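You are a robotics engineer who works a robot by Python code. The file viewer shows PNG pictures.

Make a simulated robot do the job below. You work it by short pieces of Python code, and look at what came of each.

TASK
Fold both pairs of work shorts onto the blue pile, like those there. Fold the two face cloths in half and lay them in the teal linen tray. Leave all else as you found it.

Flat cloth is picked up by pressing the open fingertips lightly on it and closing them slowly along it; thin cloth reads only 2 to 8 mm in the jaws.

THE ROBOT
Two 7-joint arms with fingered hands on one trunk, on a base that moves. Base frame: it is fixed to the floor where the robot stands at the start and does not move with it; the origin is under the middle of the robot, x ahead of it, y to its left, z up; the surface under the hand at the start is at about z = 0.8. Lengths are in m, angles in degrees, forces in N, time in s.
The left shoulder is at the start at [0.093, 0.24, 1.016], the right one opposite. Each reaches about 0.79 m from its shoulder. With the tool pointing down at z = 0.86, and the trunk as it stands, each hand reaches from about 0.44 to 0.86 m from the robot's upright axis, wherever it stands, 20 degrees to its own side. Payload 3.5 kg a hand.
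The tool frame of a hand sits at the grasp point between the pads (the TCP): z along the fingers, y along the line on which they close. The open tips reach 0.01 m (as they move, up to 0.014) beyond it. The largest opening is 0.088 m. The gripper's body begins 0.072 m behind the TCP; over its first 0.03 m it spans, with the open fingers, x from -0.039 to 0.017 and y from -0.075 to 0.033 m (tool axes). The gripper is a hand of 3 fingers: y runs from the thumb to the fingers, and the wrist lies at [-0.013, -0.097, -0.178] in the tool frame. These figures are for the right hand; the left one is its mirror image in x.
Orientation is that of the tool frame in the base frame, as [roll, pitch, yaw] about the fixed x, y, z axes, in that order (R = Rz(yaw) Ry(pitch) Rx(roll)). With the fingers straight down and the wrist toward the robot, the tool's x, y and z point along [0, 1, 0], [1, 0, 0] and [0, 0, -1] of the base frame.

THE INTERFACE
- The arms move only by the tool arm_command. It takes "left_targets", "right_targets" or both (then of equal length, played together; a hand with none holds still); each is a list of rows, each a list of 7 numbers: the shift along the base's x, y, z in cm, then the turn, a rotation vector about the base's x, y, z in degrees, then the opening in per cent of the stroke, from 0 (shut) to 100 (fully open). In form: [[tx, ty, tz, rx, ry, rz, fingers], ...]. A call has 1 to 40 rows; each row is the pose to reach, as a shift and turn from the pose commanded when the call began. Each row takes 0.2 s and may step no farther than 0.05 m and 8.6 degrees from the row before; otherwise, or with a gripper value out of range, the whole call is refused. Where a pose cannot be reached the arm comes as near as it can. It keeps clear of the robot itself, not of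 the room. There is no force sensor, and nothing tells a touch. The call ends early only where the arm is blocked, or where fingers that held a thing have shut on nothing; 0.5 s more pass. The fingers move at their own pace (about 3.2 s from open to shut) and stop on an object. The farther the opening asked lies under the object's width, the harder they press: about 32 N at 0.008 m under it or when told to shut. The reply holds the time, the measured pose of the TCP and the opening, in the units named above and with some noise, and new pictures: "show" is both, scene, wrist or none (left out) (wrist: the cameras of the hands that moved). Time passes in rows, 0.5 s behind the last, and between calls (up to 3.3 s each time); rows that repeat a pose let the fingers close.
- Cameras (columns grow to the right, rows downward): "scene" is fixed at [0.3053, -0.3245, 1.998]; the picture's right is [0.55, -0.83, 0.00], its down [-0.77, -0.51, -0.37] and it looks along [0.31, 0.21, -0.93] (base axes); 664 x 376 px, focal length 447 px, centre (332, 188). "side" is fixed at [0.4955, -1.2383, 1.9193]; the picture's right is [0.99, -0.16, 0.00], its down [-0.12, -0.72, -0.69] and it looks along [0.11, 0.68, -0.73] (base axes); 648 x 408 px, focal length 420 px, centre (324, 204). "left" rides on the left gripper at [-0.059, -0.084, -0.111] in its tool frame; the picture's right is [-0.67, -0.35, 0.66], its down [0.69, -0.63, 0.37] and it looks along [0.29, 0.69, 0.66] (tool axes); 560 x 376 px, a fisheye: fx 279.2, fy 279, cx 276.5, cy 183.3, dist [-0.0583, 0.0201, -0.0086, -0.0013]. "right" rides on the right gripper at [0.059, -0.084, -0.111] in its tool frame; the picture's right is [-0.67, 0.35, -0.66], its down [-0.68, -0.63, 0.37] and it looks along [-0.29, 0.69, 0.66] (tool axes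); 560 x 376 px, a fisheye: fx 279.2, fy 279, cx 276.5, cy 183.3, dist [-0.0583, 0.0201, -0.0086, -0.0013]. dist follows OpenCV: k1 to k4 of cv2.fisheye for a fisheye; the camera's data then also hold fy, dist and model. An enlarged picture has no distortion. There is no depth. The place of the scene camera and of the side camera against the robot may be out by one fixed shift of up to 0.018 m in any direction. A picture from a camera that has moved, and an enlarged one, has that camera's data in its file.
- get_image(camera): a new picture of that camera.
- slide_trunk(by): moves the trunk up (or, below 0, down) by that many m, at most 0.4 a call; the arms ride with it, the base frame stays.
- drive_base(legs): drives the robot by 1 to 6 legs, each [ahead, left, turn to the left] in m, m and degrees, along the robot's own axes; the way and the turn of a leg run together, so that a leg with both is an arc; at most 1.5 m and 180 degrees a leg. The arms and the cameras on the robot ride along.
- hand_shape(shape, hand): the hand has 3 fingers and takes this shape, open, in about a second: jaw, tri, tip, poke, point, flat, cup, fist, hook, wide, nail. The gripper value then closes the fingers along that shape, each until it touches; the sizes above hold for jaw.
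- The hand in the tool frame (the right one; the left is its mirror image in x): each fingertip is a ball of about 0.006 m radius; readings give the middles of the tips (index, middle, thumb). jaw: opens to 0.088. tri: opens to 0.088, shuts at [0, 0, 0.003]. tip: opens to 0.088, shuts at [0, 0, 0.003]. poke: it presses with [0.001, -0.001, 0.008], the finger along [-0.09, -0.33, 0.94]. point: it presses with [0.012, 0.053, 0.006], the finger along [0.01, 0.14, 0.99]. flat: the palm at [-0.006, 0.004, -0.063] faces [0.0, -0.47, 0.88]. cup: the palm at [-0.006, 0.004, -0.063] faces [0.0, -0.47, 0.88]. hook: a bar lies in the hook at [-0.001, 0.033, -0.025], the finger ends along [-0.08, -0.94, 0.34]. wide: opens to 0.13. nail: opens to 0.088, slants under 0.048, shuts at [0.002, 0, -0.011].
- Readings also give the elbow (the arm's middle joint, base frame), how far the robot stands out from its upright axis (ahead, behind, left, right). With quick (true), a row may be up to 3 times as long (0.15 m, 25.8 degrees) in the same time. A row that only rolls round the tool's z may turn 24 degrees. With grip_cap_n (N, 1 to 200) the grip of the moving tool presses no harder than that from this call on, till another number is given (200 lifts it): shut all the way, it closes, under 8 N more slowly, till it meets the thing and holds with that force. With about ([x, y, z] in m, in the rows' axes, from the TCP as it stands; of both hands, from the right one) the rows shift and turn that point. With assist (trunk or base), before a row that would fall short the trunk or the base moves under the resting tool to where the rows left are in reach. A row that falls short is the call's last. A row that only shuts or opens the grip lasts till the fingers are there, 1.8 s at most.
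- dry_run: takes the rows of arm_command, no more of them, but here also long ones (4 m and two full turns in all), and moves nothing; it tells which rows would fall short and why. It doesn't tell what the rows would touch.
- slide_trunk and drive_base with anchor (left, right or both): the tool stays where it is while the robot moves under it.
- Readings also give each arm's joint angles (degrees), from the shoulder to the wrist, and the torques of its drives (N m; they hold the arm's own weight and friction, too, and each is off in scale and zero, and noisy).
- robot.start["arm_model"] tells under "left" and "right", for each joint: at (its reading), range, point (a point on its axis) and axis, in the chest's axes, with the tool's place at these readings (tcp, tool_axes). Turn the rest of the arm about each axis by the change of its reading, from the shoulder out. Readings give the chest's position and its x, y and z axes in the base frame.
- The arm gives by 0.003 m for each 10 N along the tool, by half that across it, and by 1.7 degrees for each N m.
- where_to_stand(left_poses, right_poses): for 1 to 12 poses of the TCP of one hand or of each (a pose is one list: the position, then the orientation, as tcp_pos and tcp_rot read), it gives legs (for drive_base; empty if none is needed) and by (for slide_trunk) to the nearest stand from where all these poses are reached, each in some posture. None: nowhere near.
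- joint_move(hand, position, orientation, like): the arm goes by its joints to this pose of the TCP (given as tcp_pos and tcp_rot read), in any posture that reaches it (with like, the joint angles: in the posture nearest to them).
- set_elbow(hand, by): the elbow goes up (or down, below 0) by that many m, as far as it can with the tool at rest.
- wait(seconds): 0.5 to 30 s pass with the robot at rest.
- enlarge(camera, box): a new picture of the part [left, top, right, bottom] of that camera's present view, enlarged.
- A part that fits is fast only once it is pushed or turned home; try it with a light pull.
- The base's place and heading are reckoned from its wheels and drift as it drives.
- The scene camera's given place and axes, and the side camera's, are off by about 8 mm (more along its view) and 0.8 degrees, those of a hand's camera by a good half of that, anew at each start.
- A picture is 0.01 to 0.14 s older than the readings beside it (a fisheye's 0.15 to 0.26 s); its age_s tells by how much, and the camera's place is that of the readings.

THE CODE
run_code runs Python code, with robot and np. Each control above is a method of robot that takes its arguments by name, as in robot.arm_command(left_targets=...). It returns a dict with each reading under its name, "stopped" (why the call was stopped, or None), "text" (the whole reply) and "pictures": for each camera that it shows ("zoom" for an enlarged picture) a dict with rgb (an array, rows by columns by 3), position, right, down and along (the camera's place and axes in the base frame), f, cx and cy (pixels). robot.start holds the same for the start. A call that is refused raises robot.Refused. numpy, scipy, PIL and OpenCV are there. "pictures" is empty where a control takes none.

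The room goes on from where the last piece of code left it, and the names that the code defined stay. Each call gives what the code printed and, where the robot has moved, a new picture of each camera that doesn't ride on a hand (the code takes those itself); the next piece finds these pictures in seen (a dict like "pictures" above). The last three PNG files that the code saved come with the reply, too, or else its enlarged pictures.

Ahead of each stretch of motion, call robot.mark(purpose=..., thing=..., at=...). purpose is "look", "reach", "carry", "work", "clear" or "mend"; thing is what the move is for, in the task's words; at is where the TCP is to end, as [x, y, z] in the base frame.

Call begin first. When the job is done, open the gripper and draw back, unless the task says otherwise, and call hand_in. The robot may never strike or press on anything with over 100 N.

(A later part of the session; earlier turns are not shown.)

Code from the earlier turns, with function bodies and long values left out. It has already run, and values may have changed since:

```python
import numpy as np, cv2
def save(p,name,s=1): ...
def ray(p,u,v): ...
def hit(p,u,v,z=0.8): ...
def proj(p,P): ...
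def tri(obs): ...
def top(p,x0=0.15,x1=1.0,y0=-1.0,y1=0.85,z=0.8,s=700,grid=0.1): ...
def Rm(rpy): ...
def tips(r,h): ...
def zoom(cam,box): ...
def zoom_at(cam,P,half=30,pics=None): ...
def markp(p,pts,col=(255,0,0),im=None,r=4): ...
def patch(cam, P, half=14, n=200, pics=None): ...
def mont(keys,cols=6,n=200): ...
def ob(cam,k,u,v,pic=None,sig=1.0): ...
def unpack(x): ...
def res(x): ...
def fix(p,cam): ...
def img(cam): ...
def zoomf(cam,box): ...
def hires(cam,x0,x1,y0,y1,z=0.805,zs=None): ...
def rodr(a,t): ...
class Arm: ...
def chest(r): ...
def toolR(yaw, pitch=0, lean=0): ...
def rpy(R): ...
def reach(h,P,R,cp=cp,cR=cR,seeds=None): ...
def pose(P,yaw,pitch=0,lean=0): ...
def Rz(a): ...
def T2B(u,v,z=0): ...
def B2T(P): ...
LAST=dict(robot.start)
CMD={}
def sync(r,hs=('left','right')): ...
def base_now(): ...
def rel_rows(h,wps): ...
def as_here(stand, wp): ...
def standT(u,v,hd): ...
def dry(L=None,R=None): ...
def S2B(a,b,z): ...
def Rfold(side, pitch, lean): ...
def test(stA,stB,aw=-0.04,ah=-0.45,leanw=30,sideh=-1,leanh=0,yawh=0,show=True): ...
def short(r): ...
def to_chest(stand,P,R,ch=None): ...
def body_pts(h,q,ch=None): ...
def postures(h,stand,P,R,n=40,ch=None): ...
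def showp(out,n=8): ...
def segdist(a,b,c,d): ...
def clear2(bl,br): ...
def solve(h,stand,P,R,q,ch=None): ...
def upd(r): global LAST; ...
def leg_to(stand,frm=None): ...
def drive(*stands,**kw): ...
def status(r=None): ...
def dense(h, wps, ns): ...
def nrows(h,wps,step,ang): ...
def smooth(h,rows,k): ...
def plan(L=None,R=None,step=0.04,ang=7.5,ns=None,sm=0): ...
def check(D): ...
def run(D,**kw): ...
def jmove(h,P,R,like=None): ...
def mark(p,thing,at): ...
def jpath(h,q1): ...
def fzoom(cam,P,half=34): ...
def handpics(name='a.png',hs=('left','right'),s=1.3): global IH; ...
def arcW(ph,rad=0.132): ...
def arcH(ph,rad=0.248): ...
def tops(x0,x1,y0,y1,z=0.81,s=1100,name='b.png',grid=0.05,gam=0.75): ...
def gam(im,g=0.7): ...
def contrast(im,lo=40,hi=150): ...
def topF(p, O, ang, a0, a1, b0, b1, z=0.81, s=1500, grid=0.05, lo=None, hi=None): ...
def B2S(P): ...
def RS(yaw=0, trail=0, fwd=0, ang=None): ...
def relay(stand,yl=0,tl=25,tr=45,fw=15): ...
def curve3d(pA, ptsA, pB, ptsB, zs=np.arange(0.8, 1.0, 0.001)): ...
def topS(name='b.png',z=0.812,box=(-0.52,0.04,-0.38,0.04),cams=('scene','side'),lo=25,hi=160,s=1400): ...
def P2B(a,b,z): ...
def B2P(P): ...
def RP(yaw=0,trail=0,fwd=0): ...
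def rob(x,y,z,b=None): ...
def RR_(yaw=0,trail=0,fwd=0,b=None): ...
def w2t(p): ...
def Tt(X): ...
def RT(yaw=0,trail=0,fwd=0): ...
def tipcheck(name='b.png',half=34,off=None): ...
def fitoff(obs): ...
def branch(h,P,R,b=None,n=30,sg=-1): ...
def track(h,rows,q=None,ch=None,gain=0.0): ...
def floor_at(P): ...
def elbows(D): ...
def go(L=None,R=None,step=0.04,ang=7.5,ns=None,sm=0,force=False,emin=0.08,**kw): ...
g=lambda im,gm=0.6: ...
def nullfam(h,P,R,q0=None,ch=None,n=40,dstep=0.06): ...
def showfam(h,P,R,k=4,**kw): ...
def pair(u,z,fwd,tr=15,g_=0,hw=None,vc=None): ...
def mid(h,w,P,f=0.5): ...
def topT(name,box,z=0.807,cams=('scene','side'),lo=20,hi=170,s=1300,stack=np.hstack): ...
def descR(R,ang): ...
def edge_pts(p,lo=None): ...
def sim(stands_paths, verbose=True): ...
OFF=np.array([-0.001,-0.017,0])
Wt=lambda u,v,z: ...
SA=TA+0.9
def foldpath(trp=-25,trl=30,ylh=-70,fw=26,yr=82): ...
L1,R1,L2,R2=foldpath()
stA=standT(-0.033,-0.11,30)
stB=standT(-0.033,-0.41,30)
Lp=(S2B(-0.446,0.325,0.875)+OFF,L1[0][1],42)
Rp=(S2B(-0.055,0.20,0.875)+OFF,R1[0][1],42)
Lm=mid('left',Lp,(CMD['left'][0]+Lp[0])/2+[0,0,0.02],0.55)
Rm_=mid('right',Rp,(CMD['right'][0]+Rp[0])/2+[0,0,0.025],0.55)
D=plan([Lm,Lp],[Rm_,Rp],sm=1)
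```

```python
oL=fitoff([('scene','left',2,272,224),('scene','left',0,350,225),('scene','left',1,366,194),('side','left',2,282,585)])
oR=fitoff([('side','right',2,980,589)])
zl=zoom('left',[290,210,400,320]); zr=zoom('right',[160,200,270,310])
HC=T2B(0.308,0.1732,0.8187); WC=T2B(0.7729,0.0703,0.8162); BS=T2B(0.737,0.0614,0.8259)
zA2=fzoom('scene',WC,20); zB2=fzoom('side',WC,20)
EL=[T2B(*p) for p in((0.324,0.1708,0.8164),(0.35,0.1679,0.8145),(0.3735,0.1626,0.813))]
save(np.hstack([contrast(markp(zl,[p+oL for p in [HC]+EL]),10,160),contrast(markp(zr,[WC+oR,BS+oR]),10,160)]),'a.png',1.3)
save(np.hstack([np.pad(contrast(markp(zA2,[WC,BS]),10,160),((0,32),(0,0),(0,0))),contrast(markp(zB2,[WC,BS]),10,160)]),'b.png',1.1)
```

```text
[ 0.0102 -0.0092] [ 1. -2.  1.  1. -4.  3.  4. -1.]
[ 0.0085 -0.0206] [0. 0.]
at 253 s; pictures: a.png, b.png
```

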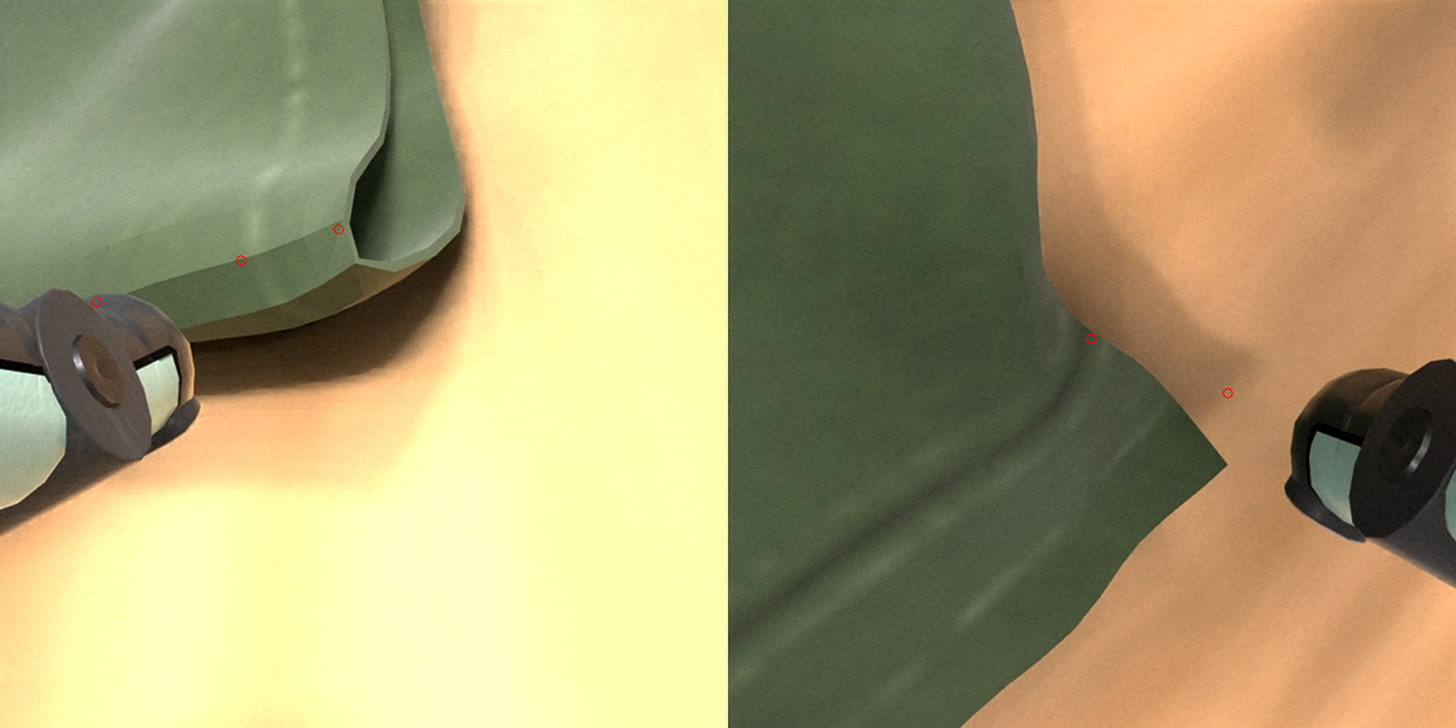

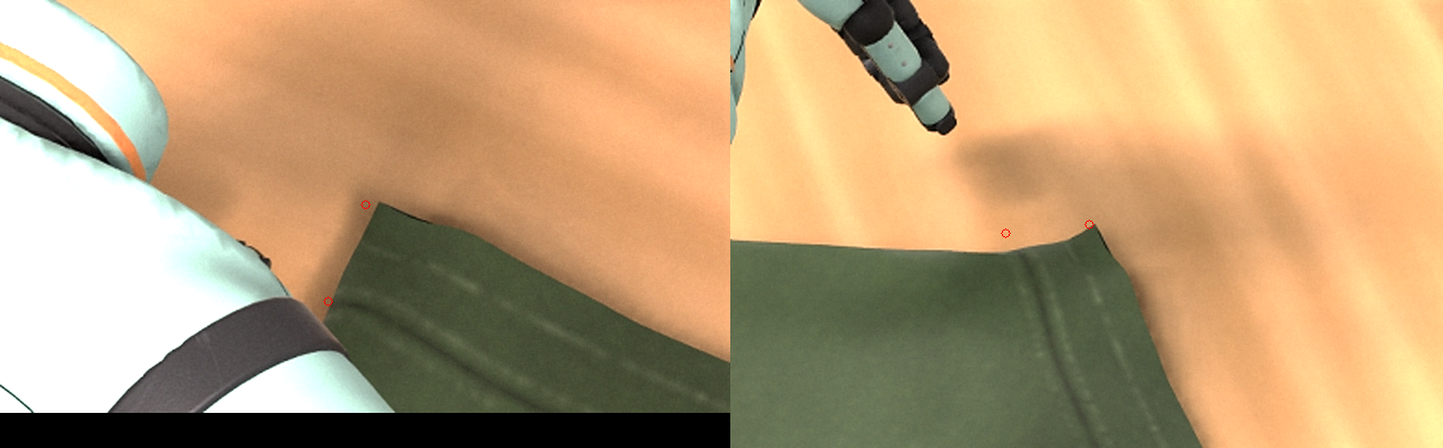

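```python
WC,e=tri([(zA2,380/1.1,203/1.1),(zB2,(1094-730.4)/1.1,225/1.1)]); print(B2T(WC),B2S(WC),np.round(e,4))
BS,e=tri([(zA2,332/1.1,306/1.1),(zB2,(1022-730.4)/1.1,251/1.1)]); print(B2T(BS),B2S(BS),np.round(e,4))
h1=hit(zr,(1227-728)/1.3,464/1.3,WC[2]); h2=hit(zr,(1088-728)/1.3,335/1.3,BS[2]); print('off from right cam',h1-WC,h2-BS)
h3=hit(zl,(357-9)/1.3,(262-10)/1.3,HC[2]); print('off from left cam',h3-HC)
# check right cam's own bias on its fingertips
zt=zoom('right',[250,170,340,300]); save(contrast(markp(zt,tips(LAST,'right')),10,160),'a.png',1.2)
for h,R_ in(('left',L1[1][1]),('right',R1[1][1])):
    tp=np.array(LAST[h+'_fingertips']); print(h,((tp@R_.T)@Rz(SA)).round(4))
```

```text
[0.7737 0.0654 0.8193] [-0.0034  0.1805  0.8193] [0.0002 0.0002]
[0.7432 0.0647 0.813 ] [-0.034   0.1802  0.813 ] [0.0016 0.0016]
off from right cam [ 0.0143 -0.0218  0.    ] [ 0.0139 -0.022   0.    ]
off from left cam [ 0.0083 -0.0053  0.    ]
left [[ 0.0029 -0.0238  0.0069]
 [ 0.0168 -0.02    0.0057]
 [-0.009   0.0197 -0.0124]]
right [[ 0.0001  0.0215 -0.0145]
 [ 0.012   0.0225 -0.0072]
 [-0.0013 -0.0248  0.0067]]
at 253 s; pictures: a.png
```

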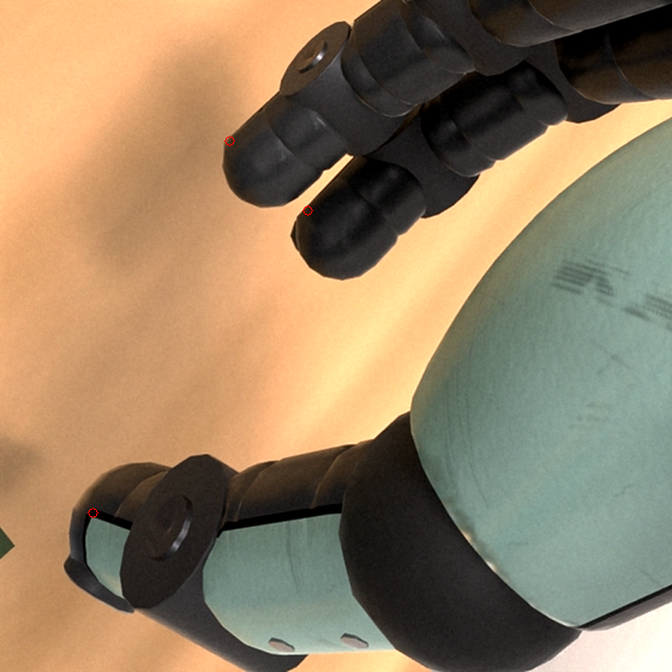

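```python
h1=hit(zr,(1227-728-45)/1.3,(464-34)/1.3,WC[2]); h2=hit(zr,(1088-728-45)/1.3,(335-34)/1.3,BS[2]); print('off from right cam',h1-WC,h2-BS)
oR2=((h1-WC)+(h2-BS))/2; oR2[2]=0; oR_=0.6*oR2+0.4*oR; oL_=np.array([0.0095,-0.0075,0]); print(oR_)
def tipsat(h,g_,cloth=0.005):
    y=0.0062+max(0.044*g_/100,cloth/2); s=1 if h=='right' else -1
    return np.array([[0.005*s,y,0.003],[-0.009*s,y,0.003],[0,-y,0.0025]])
def zfor(h,R,g_,zc=0.8068): return zc-(tipsat(h,g_)@R.T)[:,2].min()
RLp=RS(-72,-30,0); RRp=RS(84,-28,21)
aW,aH=-0.030,-0.444
Lw=[(S2B(aH,0.300,0.838)+oL_,RLp,42),(S2B(aH,0.283,zfor('left',RLp,42))+oL_,RLp,42),(S2B(aH,0.280,zfor('left',RLp,6))+oL_,RLp,6),(S2B(aH,0.280,zfor('left',RLp,6))+oL_,RLp,0)]
Rw=[(S2B(aW-0.005,0.185,0.84)+oR_,RRp,42),(S2B(aW,0.170,zfor('right',RRp,42))+oR_,RRp,42),(S2B(aW,0.167,zfor('right',RRp,6))+oR_,RRp,6),(S2B(aW,0.167,zfor('right',RRp,6))+oR_,RRp,0)]
print([w[0][2].round(4) for w in Lw],[w[0][2].round(4) for w in Rw])
D=plan(Lw,Rw,ns=[2,2,8,2]); print(check(D),elbows(D)); print(B2T(track('left',D['left'])[-1][1]),B2T(track('left',D['left'])[-1][2]))
```

```text
off from right cam [ 0.0027 -0.0247  0.    ] [ 0.0044 -0.0244  0.    ]
[ 0.0055 -0.0229  0.    ]
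[np.float64(0.838), np.float64(0.8207), np.float64(0.8132), np.float64(0.8132)] [np.float64(0.84), np.float64(0.8218), np.float64(0.8149), np.float64(0.8149)]
OK {'left': (np.float64(0.837), np.float64(0.119), [52.0, 40.0, -27.0, 102.0, 135.0, -88.0, -23.0]), 'right': (np.float64(0.212), np.float64(0.208), [96.0, 42.0, -67.0, 44.0, 99.0, -81.0, -21.0])}
[0.0494 0.3747 0.8371] [0.3195 0.3209 0.9191]
at 253 s; pictures: scene, side
```

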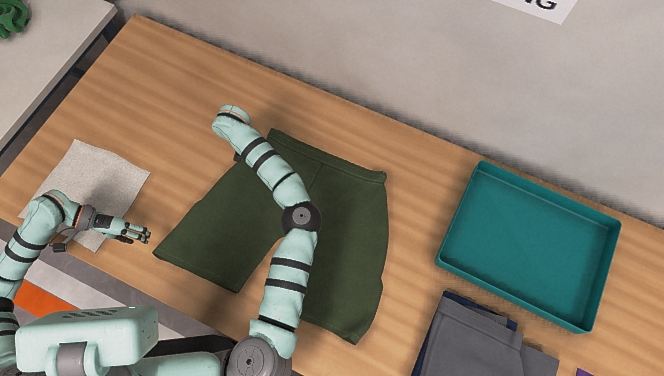

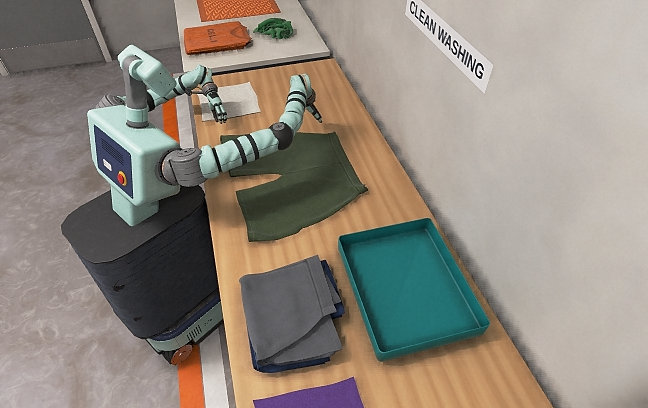

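```python
DD=D; mark('reach','green work shorts, left edge',Rw[-1][0])
r=run({h:DD[h][:4] for h in DD}); status()
zl=zoom('left',[210,170,350,310]); zr=zoom('right',[210,170,350,310])
save(np.hstack([contrast(zl['rgb'],5,160),contrast(zr['rgb'],5,160)]),'a.png',1.3)
a=fzoom('scene',HC,18); c=fzoom('side',HC,18); d=fzoom('side',BS,18)
save(np.vstack([np.hstack([g(a['rgb']),np.zeros((376,632,3),np.uint8)]),np.hstack([g(c['rgb']),g(d['rgb'])])]),'b.png',1.1)
```

```text
left [0.3149, 0.1992, 0.821] err [-0.6  1.1  0.3] w 0.0371 q [53.0, 41.2, -26.6, 102.7, 136.5, -88.1, -22.3] elb [-0.006, 0.383, 0.843]
right [0.7386, 0.136, 0.8222] err [0.6 1.  0.4] w 0.0368 q [96.7, 42.8, -65.9, 44.8, 99.5, -82.2, -20.5] elb [0.507, -0.118, 1.017]
chest [0.0355, -0.0748, 1.0264] t 254.7
at 255 s; pictures: scene, side, a.png, b.png
```

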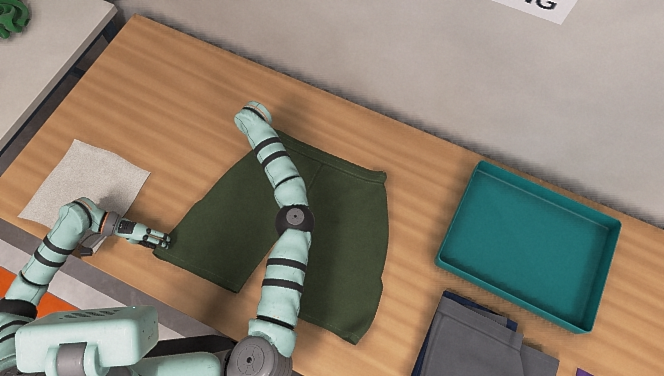

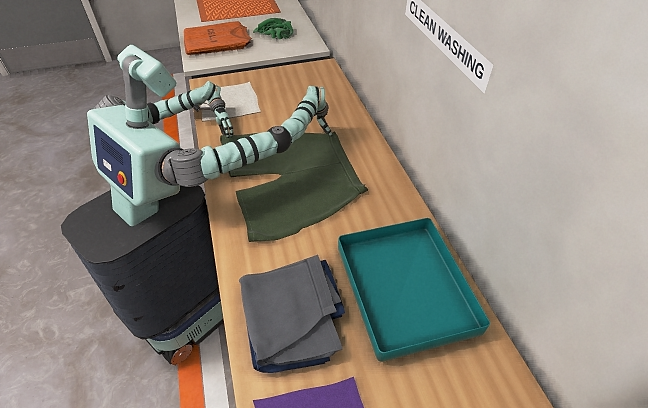

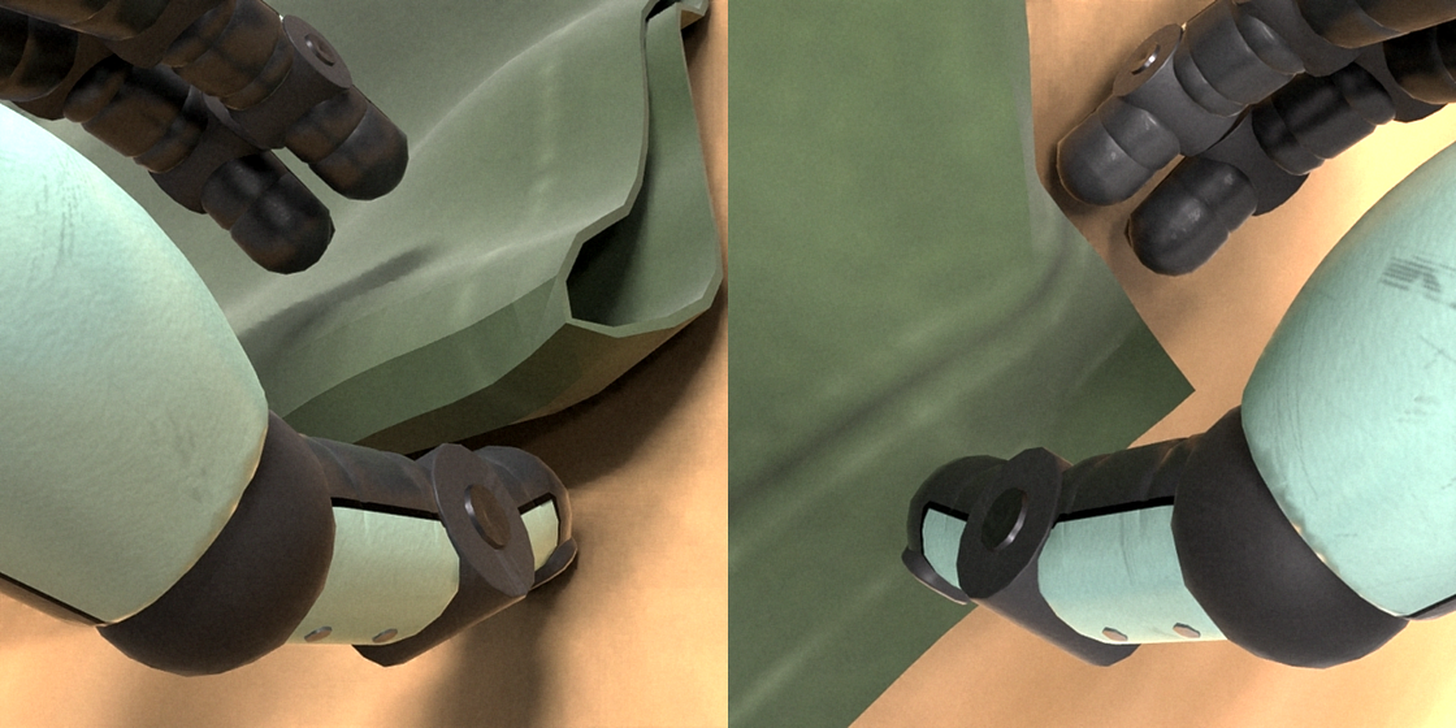

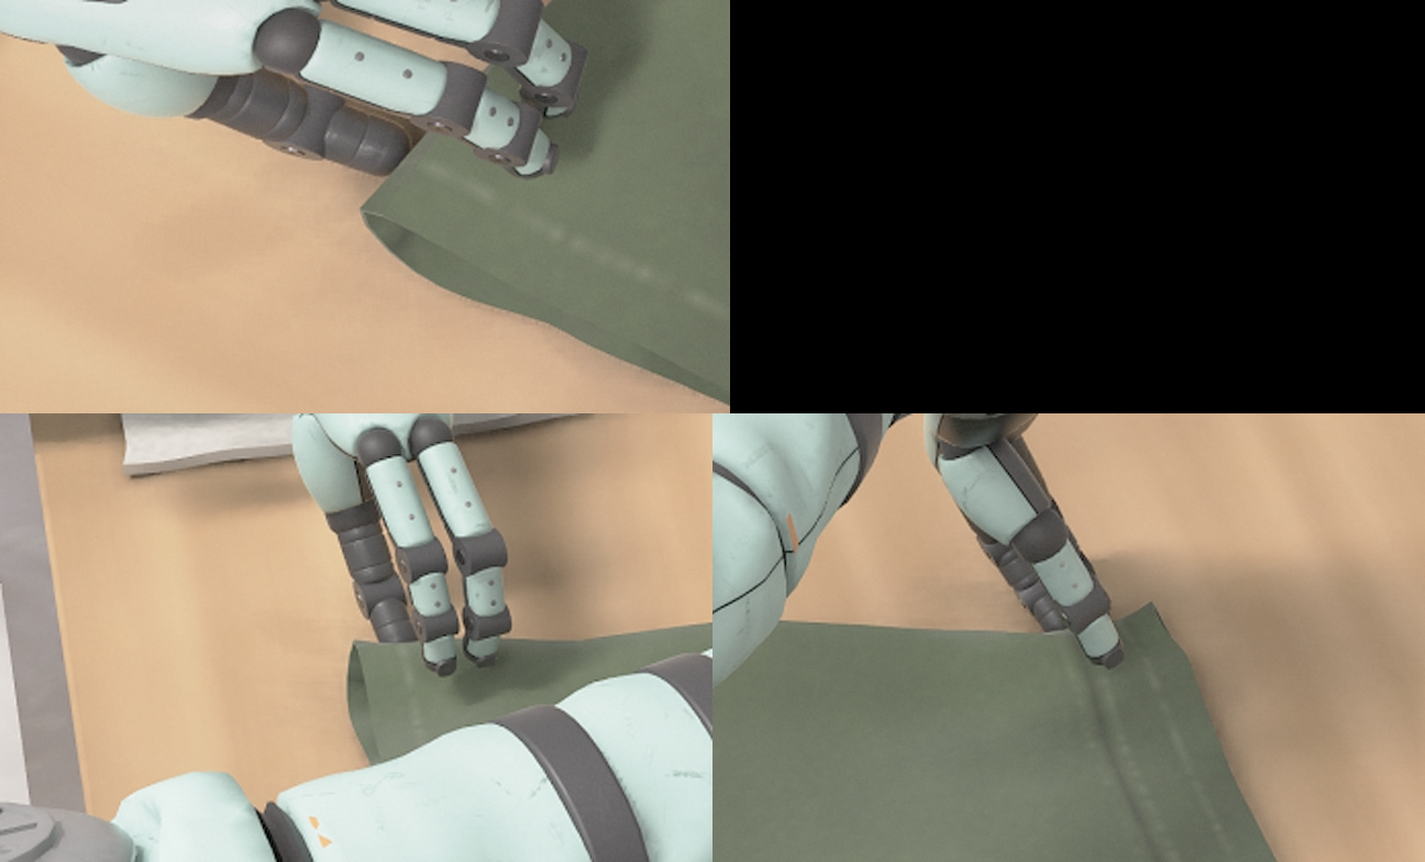

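```python
r=run({h:DD[h][4:] for h in DD},grip_cap_n=24); status()
zl=zoom('left',[210,170,350,310]); zr=zoom('right',[210,170,350,310])
save(np.hstack([contrast(zl['rgb'],5,160),contrast(zr['rgb'],5,160)]),'a.png',1.3)
a=fzoom('scene',HC,18); c=fzoom('side',HC,18); d=fzoom('side',BS,18)
save(np.vstack([np.hstack([g(a['rgb']),np.zeros((376,632,3),np.uint8)]),np.hstack([g(c['rgb']),g(d['rgb'])])]),'b.png',1.1)
```

```text
left [0.3161, 0.1961, 0.8127] err [ 0.2  1.  -0.5] w 0.0054 q [52.4, 40.4, -27.0, 102.4, 135.5, -87.8, -23.1] elb [-0.006, 0.379, 0.838]
right [0.739, 0.1337, 0.815] err [0.5 1.6 0.1] w 0.0026 q [95.9, 43.1, -65.9, 45.5, 98.9, -81.5, -20.4] elb [0.508, -0.12, 1.014]
chest [0.0359, -0.0747, 1.0262] t 258.8
at 259 s; pictures: scene, side, a.png, b.png
```

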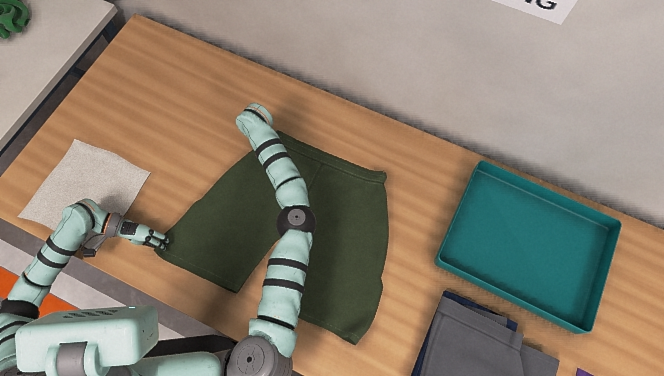

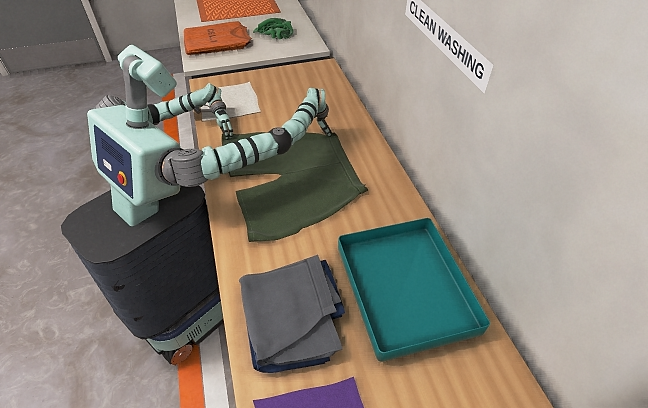

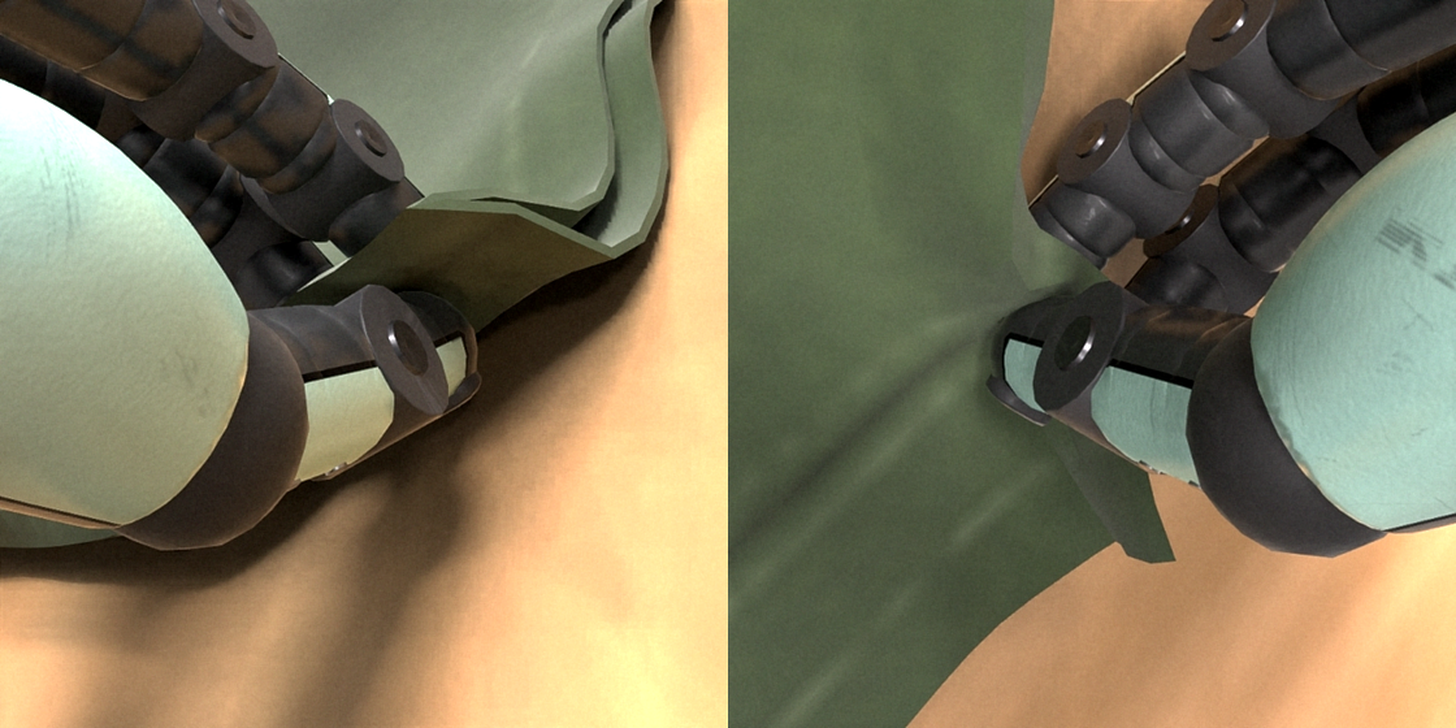

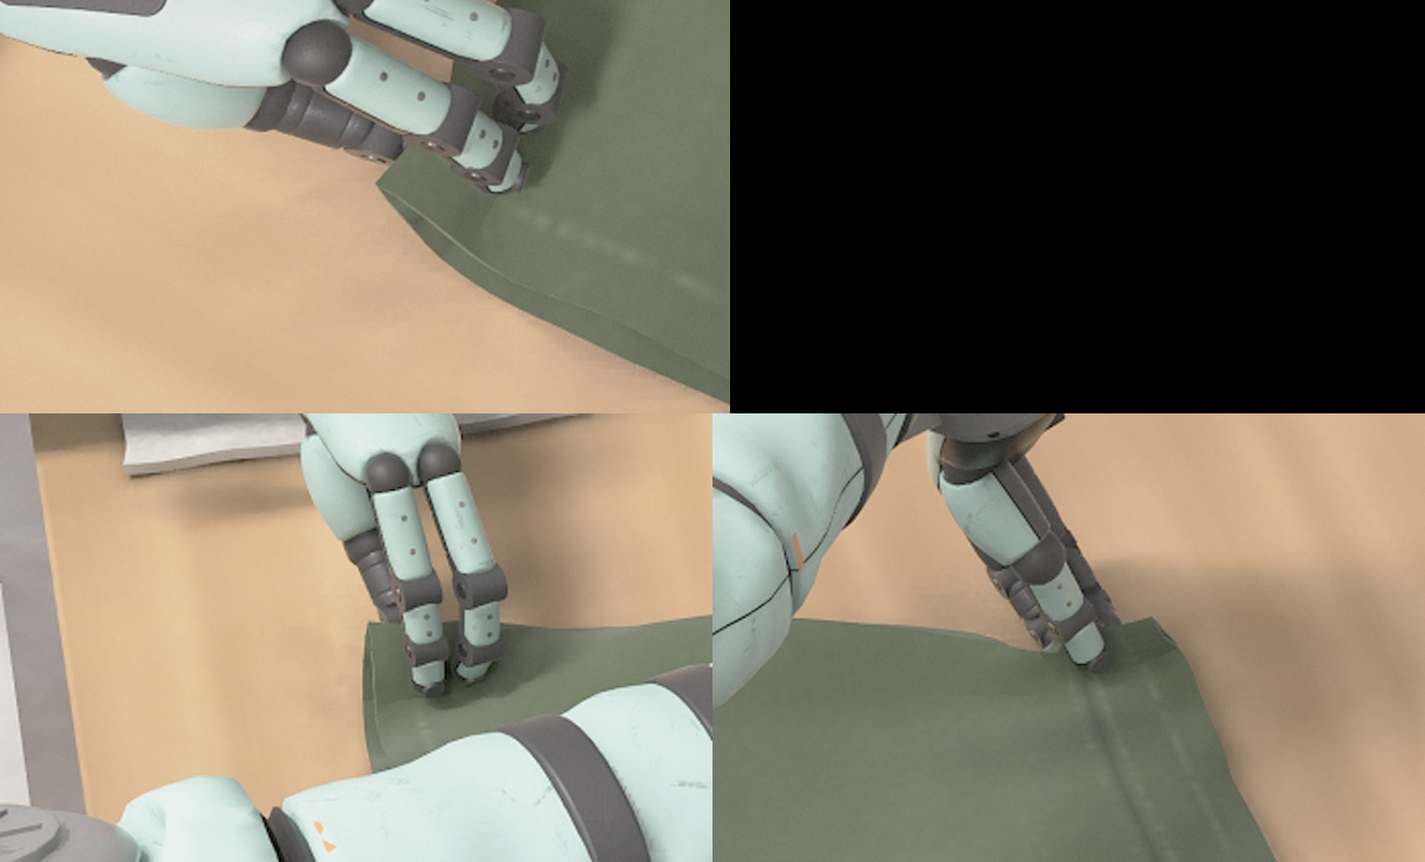

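```python
Lw=[(S2B(aH+0.003,0.245,0.872)+oL_,RS(-72,-24,0),0),(S2B(aH+0.006,0.155,0.968)+oL_,RS(-71,-13,0),0),(S2B(aH+0.007,0.025,1.072)+oL_,RS(-68,0,0),0)]
Rw=[(S2B(aW,0.145,0.853)+oR_,RS(84,-22,22),0),(S2B(aW,0.092,0.910)+oR_,RS(83,-10,25),0),(S2B(aW,0.0,0.972)+oR_,RS(82,6,28),0)]
DD=plan(Lw,Rw,ns=[3,5,6],sm=1); print(check(DD),elbows(DD))
mark('work','green work shorts: fold the left leg onto the right',Rw[-1][0])
r=run({h:DD[h][:4] for h in DD}); status()
zl=zoom('left',[210,170,350,310]); zr=zoom('right',[210,170,350,310])
save(np.hstack([contrast(zl['rgb'],5,160),contrast(zr['rgb'],5,160)]),'a.png',1.3)
d=fzoom('side',BS+[0,-0.03,0.04],24); save(g(d['rgb']),'b.png',1.5)
```

```text
OK {'left': (np.float64(0.154), np.float64(0.145), [123.0, 20.0, -49.0, 92.0, 129.0, -91.0, 36.0]), 'right': (np.float64(0.216), np.float64(0.22), [75.0, 87.0, -42.0, 80.0, 124.0, -60.0, -36.0])}
left [0.3284, 0.1446, 0.89] err [ 0.7  1.3 -1.2] w 0.0035 q [67.1, 40.5, -32.0, 111.5, 128.1, -85.1, -3.0] elb [0.048, 0.393, 0.891]
right [0.7437, 0.1005, 0.8641] err [ 0.2  0.6 -0.3] w 0.0026 q [94.5, 57.3, -64.0, 62.4, 103.0, -77.6, -18.0] elb [0.525, -0.191, 1.035]
chest [0.0359, -0.0747, 1.0266] t 260.3
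at 261 s; pictures: scene, side, a.png, b.png
```

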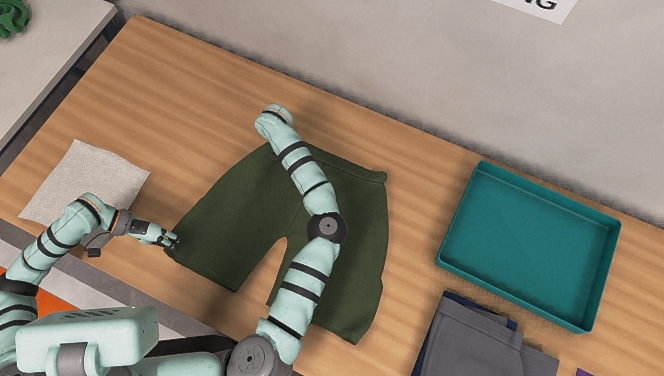

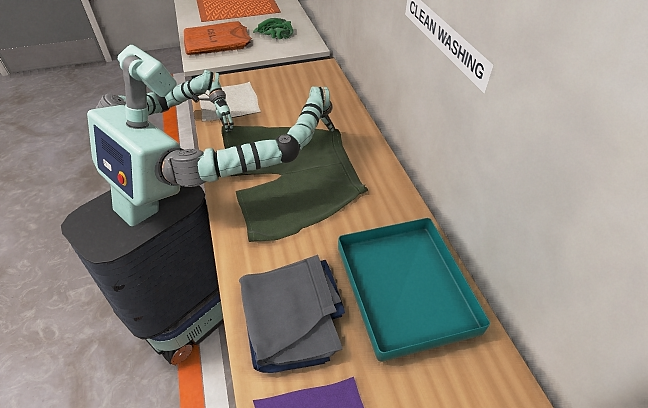

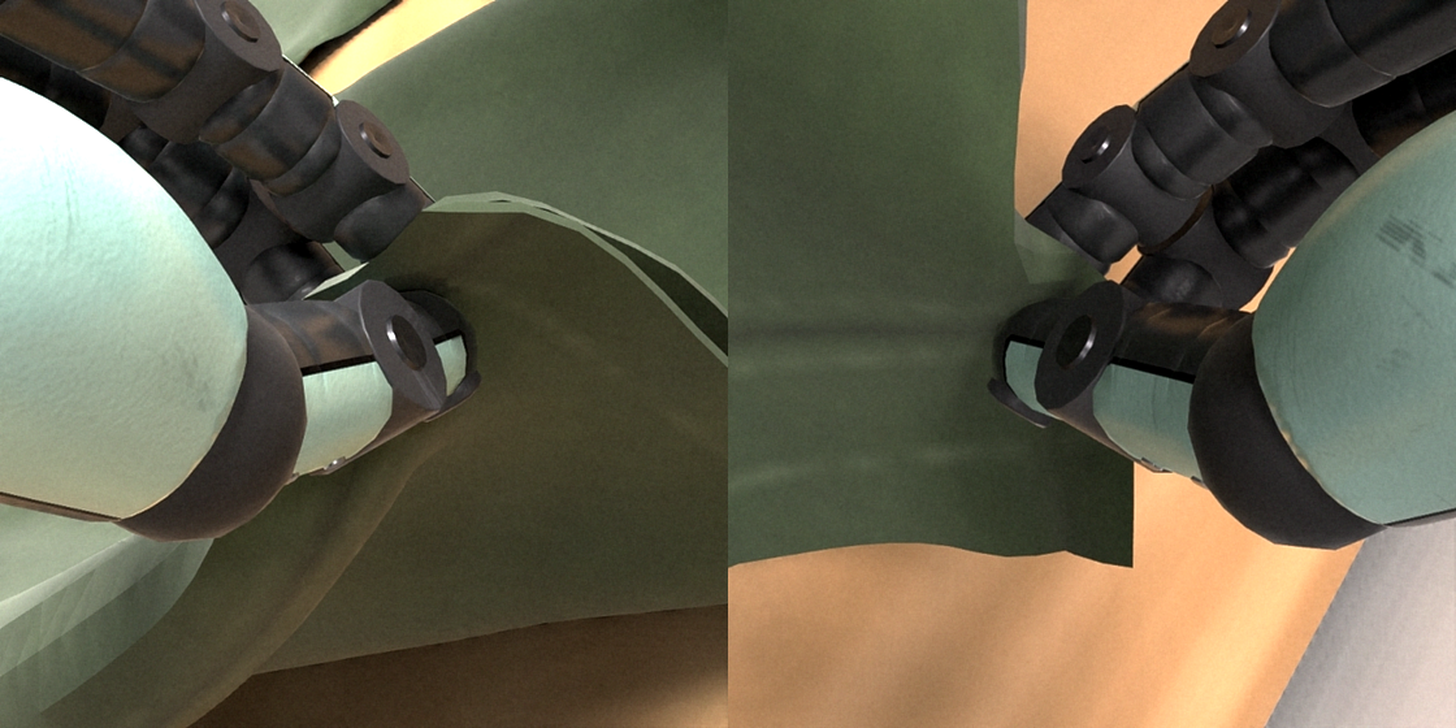

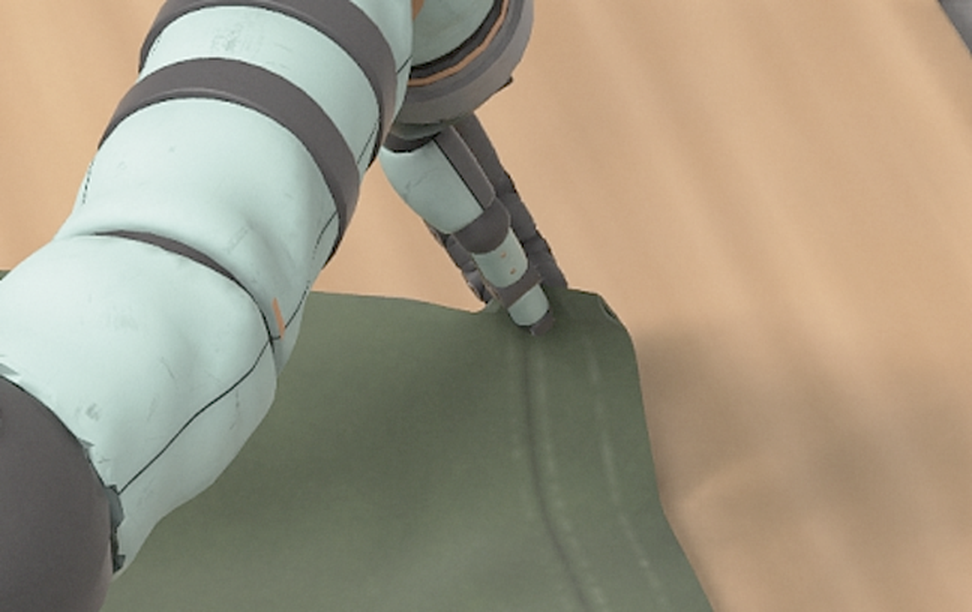

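```python
r=run({h:DD[h][4:] for h in DD}); status()
handpics('a.png')
zc=zoomf('scene',[140,90,420,370]); save(g(zc['rgb']),'b.png',1.6)
zs=zoomf('side',[190,70,400,260]); save(g(zs['rgb']),'c.png',1.6)
```

```text
left [0.3621, -0.0554, 1.0711] err [-0.2  0.3 -0.9] w 0.0016 q [123.2, 19.6, -48.6, 92.7, 128.6, -91.4, 36.7] elb [0.201, 0.266, 1.13]
right [0.7645, -0.0335, 0.9721] err [ 0.2 -0.6  0.1] w 0.0022 q [75.9, 88.5, -43.7, 81.1, 124.1, -58.4, -36.3] elb [0.494, -0.359, 1.061]
chest [0.0364, -0.0768, 1.0271] t 263.8
at 265 s; pictures: scene, side, a.png, b.png, c.png
```

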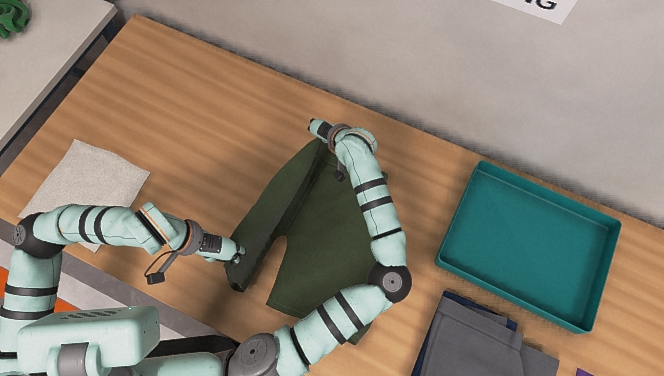

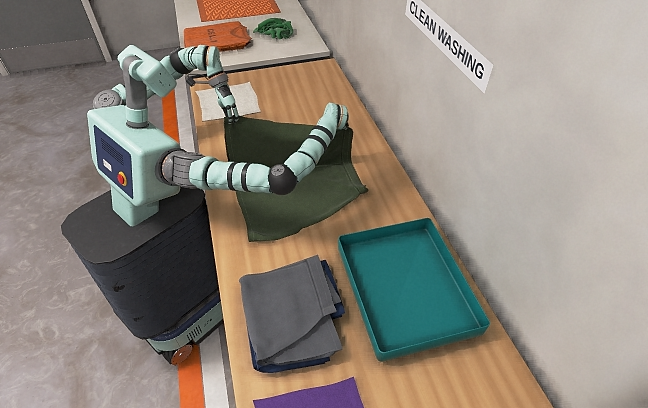

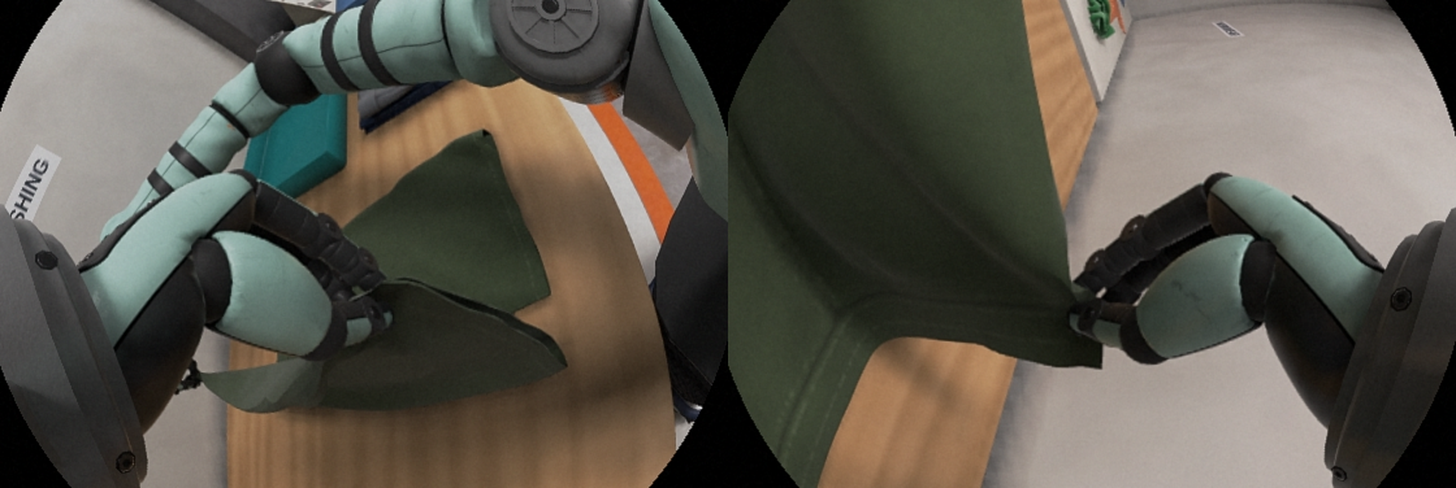

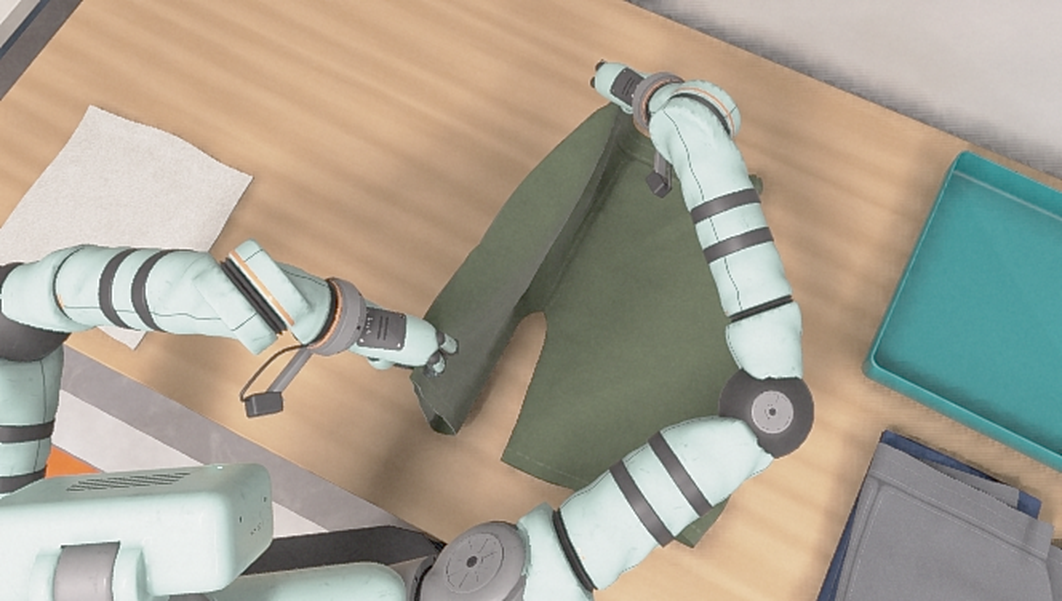

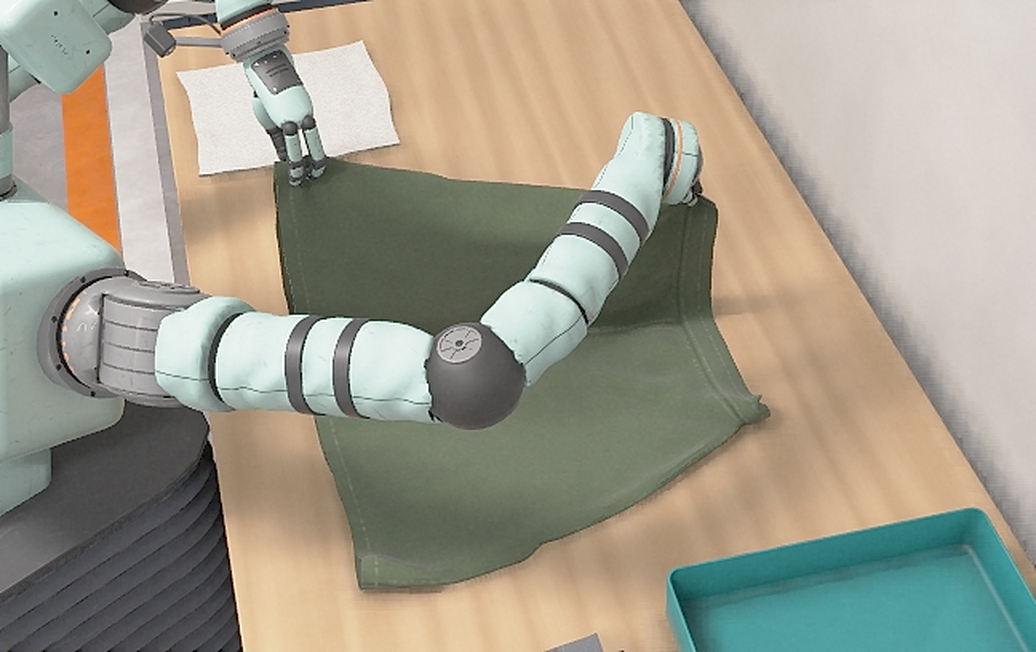

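```python
keep={h:list(CMD[h]) for h in CMD}
r=drive(stB,anchor='both'); status(); print({h:((CMD[h][0]-keep[h][0])*1000).round(1) for h in CMD})
tipcheck('b.png'); handpics('a.png')
```

```text
base [0.0232, -0.4111, 38.0] t 271.8
left [0.3596, -0.0516, 1.0705] err [0. 0. 0.] w 0.0016 q [103.6, 54.7, -38.1, 94.4, 154.5, -112.0, 13.3] elb [0.103, 0.125, 1.084]
right [0.7619, -0.0295, 0.9723] err [0. 0. 0.] w 0.0022 q [103.6, 41.9, -55.9, 46.1, 97.0, -59.6, -19.9] elb [0.541, -0.395, 1.057]
chest [0.0754, -0.3654, 1.0267] t 271.8
{'left': array([-2.7,  4.1, -1.5]), 'right': array([-2.4,  3.4,  0.3])}
at 273 s; pictures: scene, side, b.png, a.png
```

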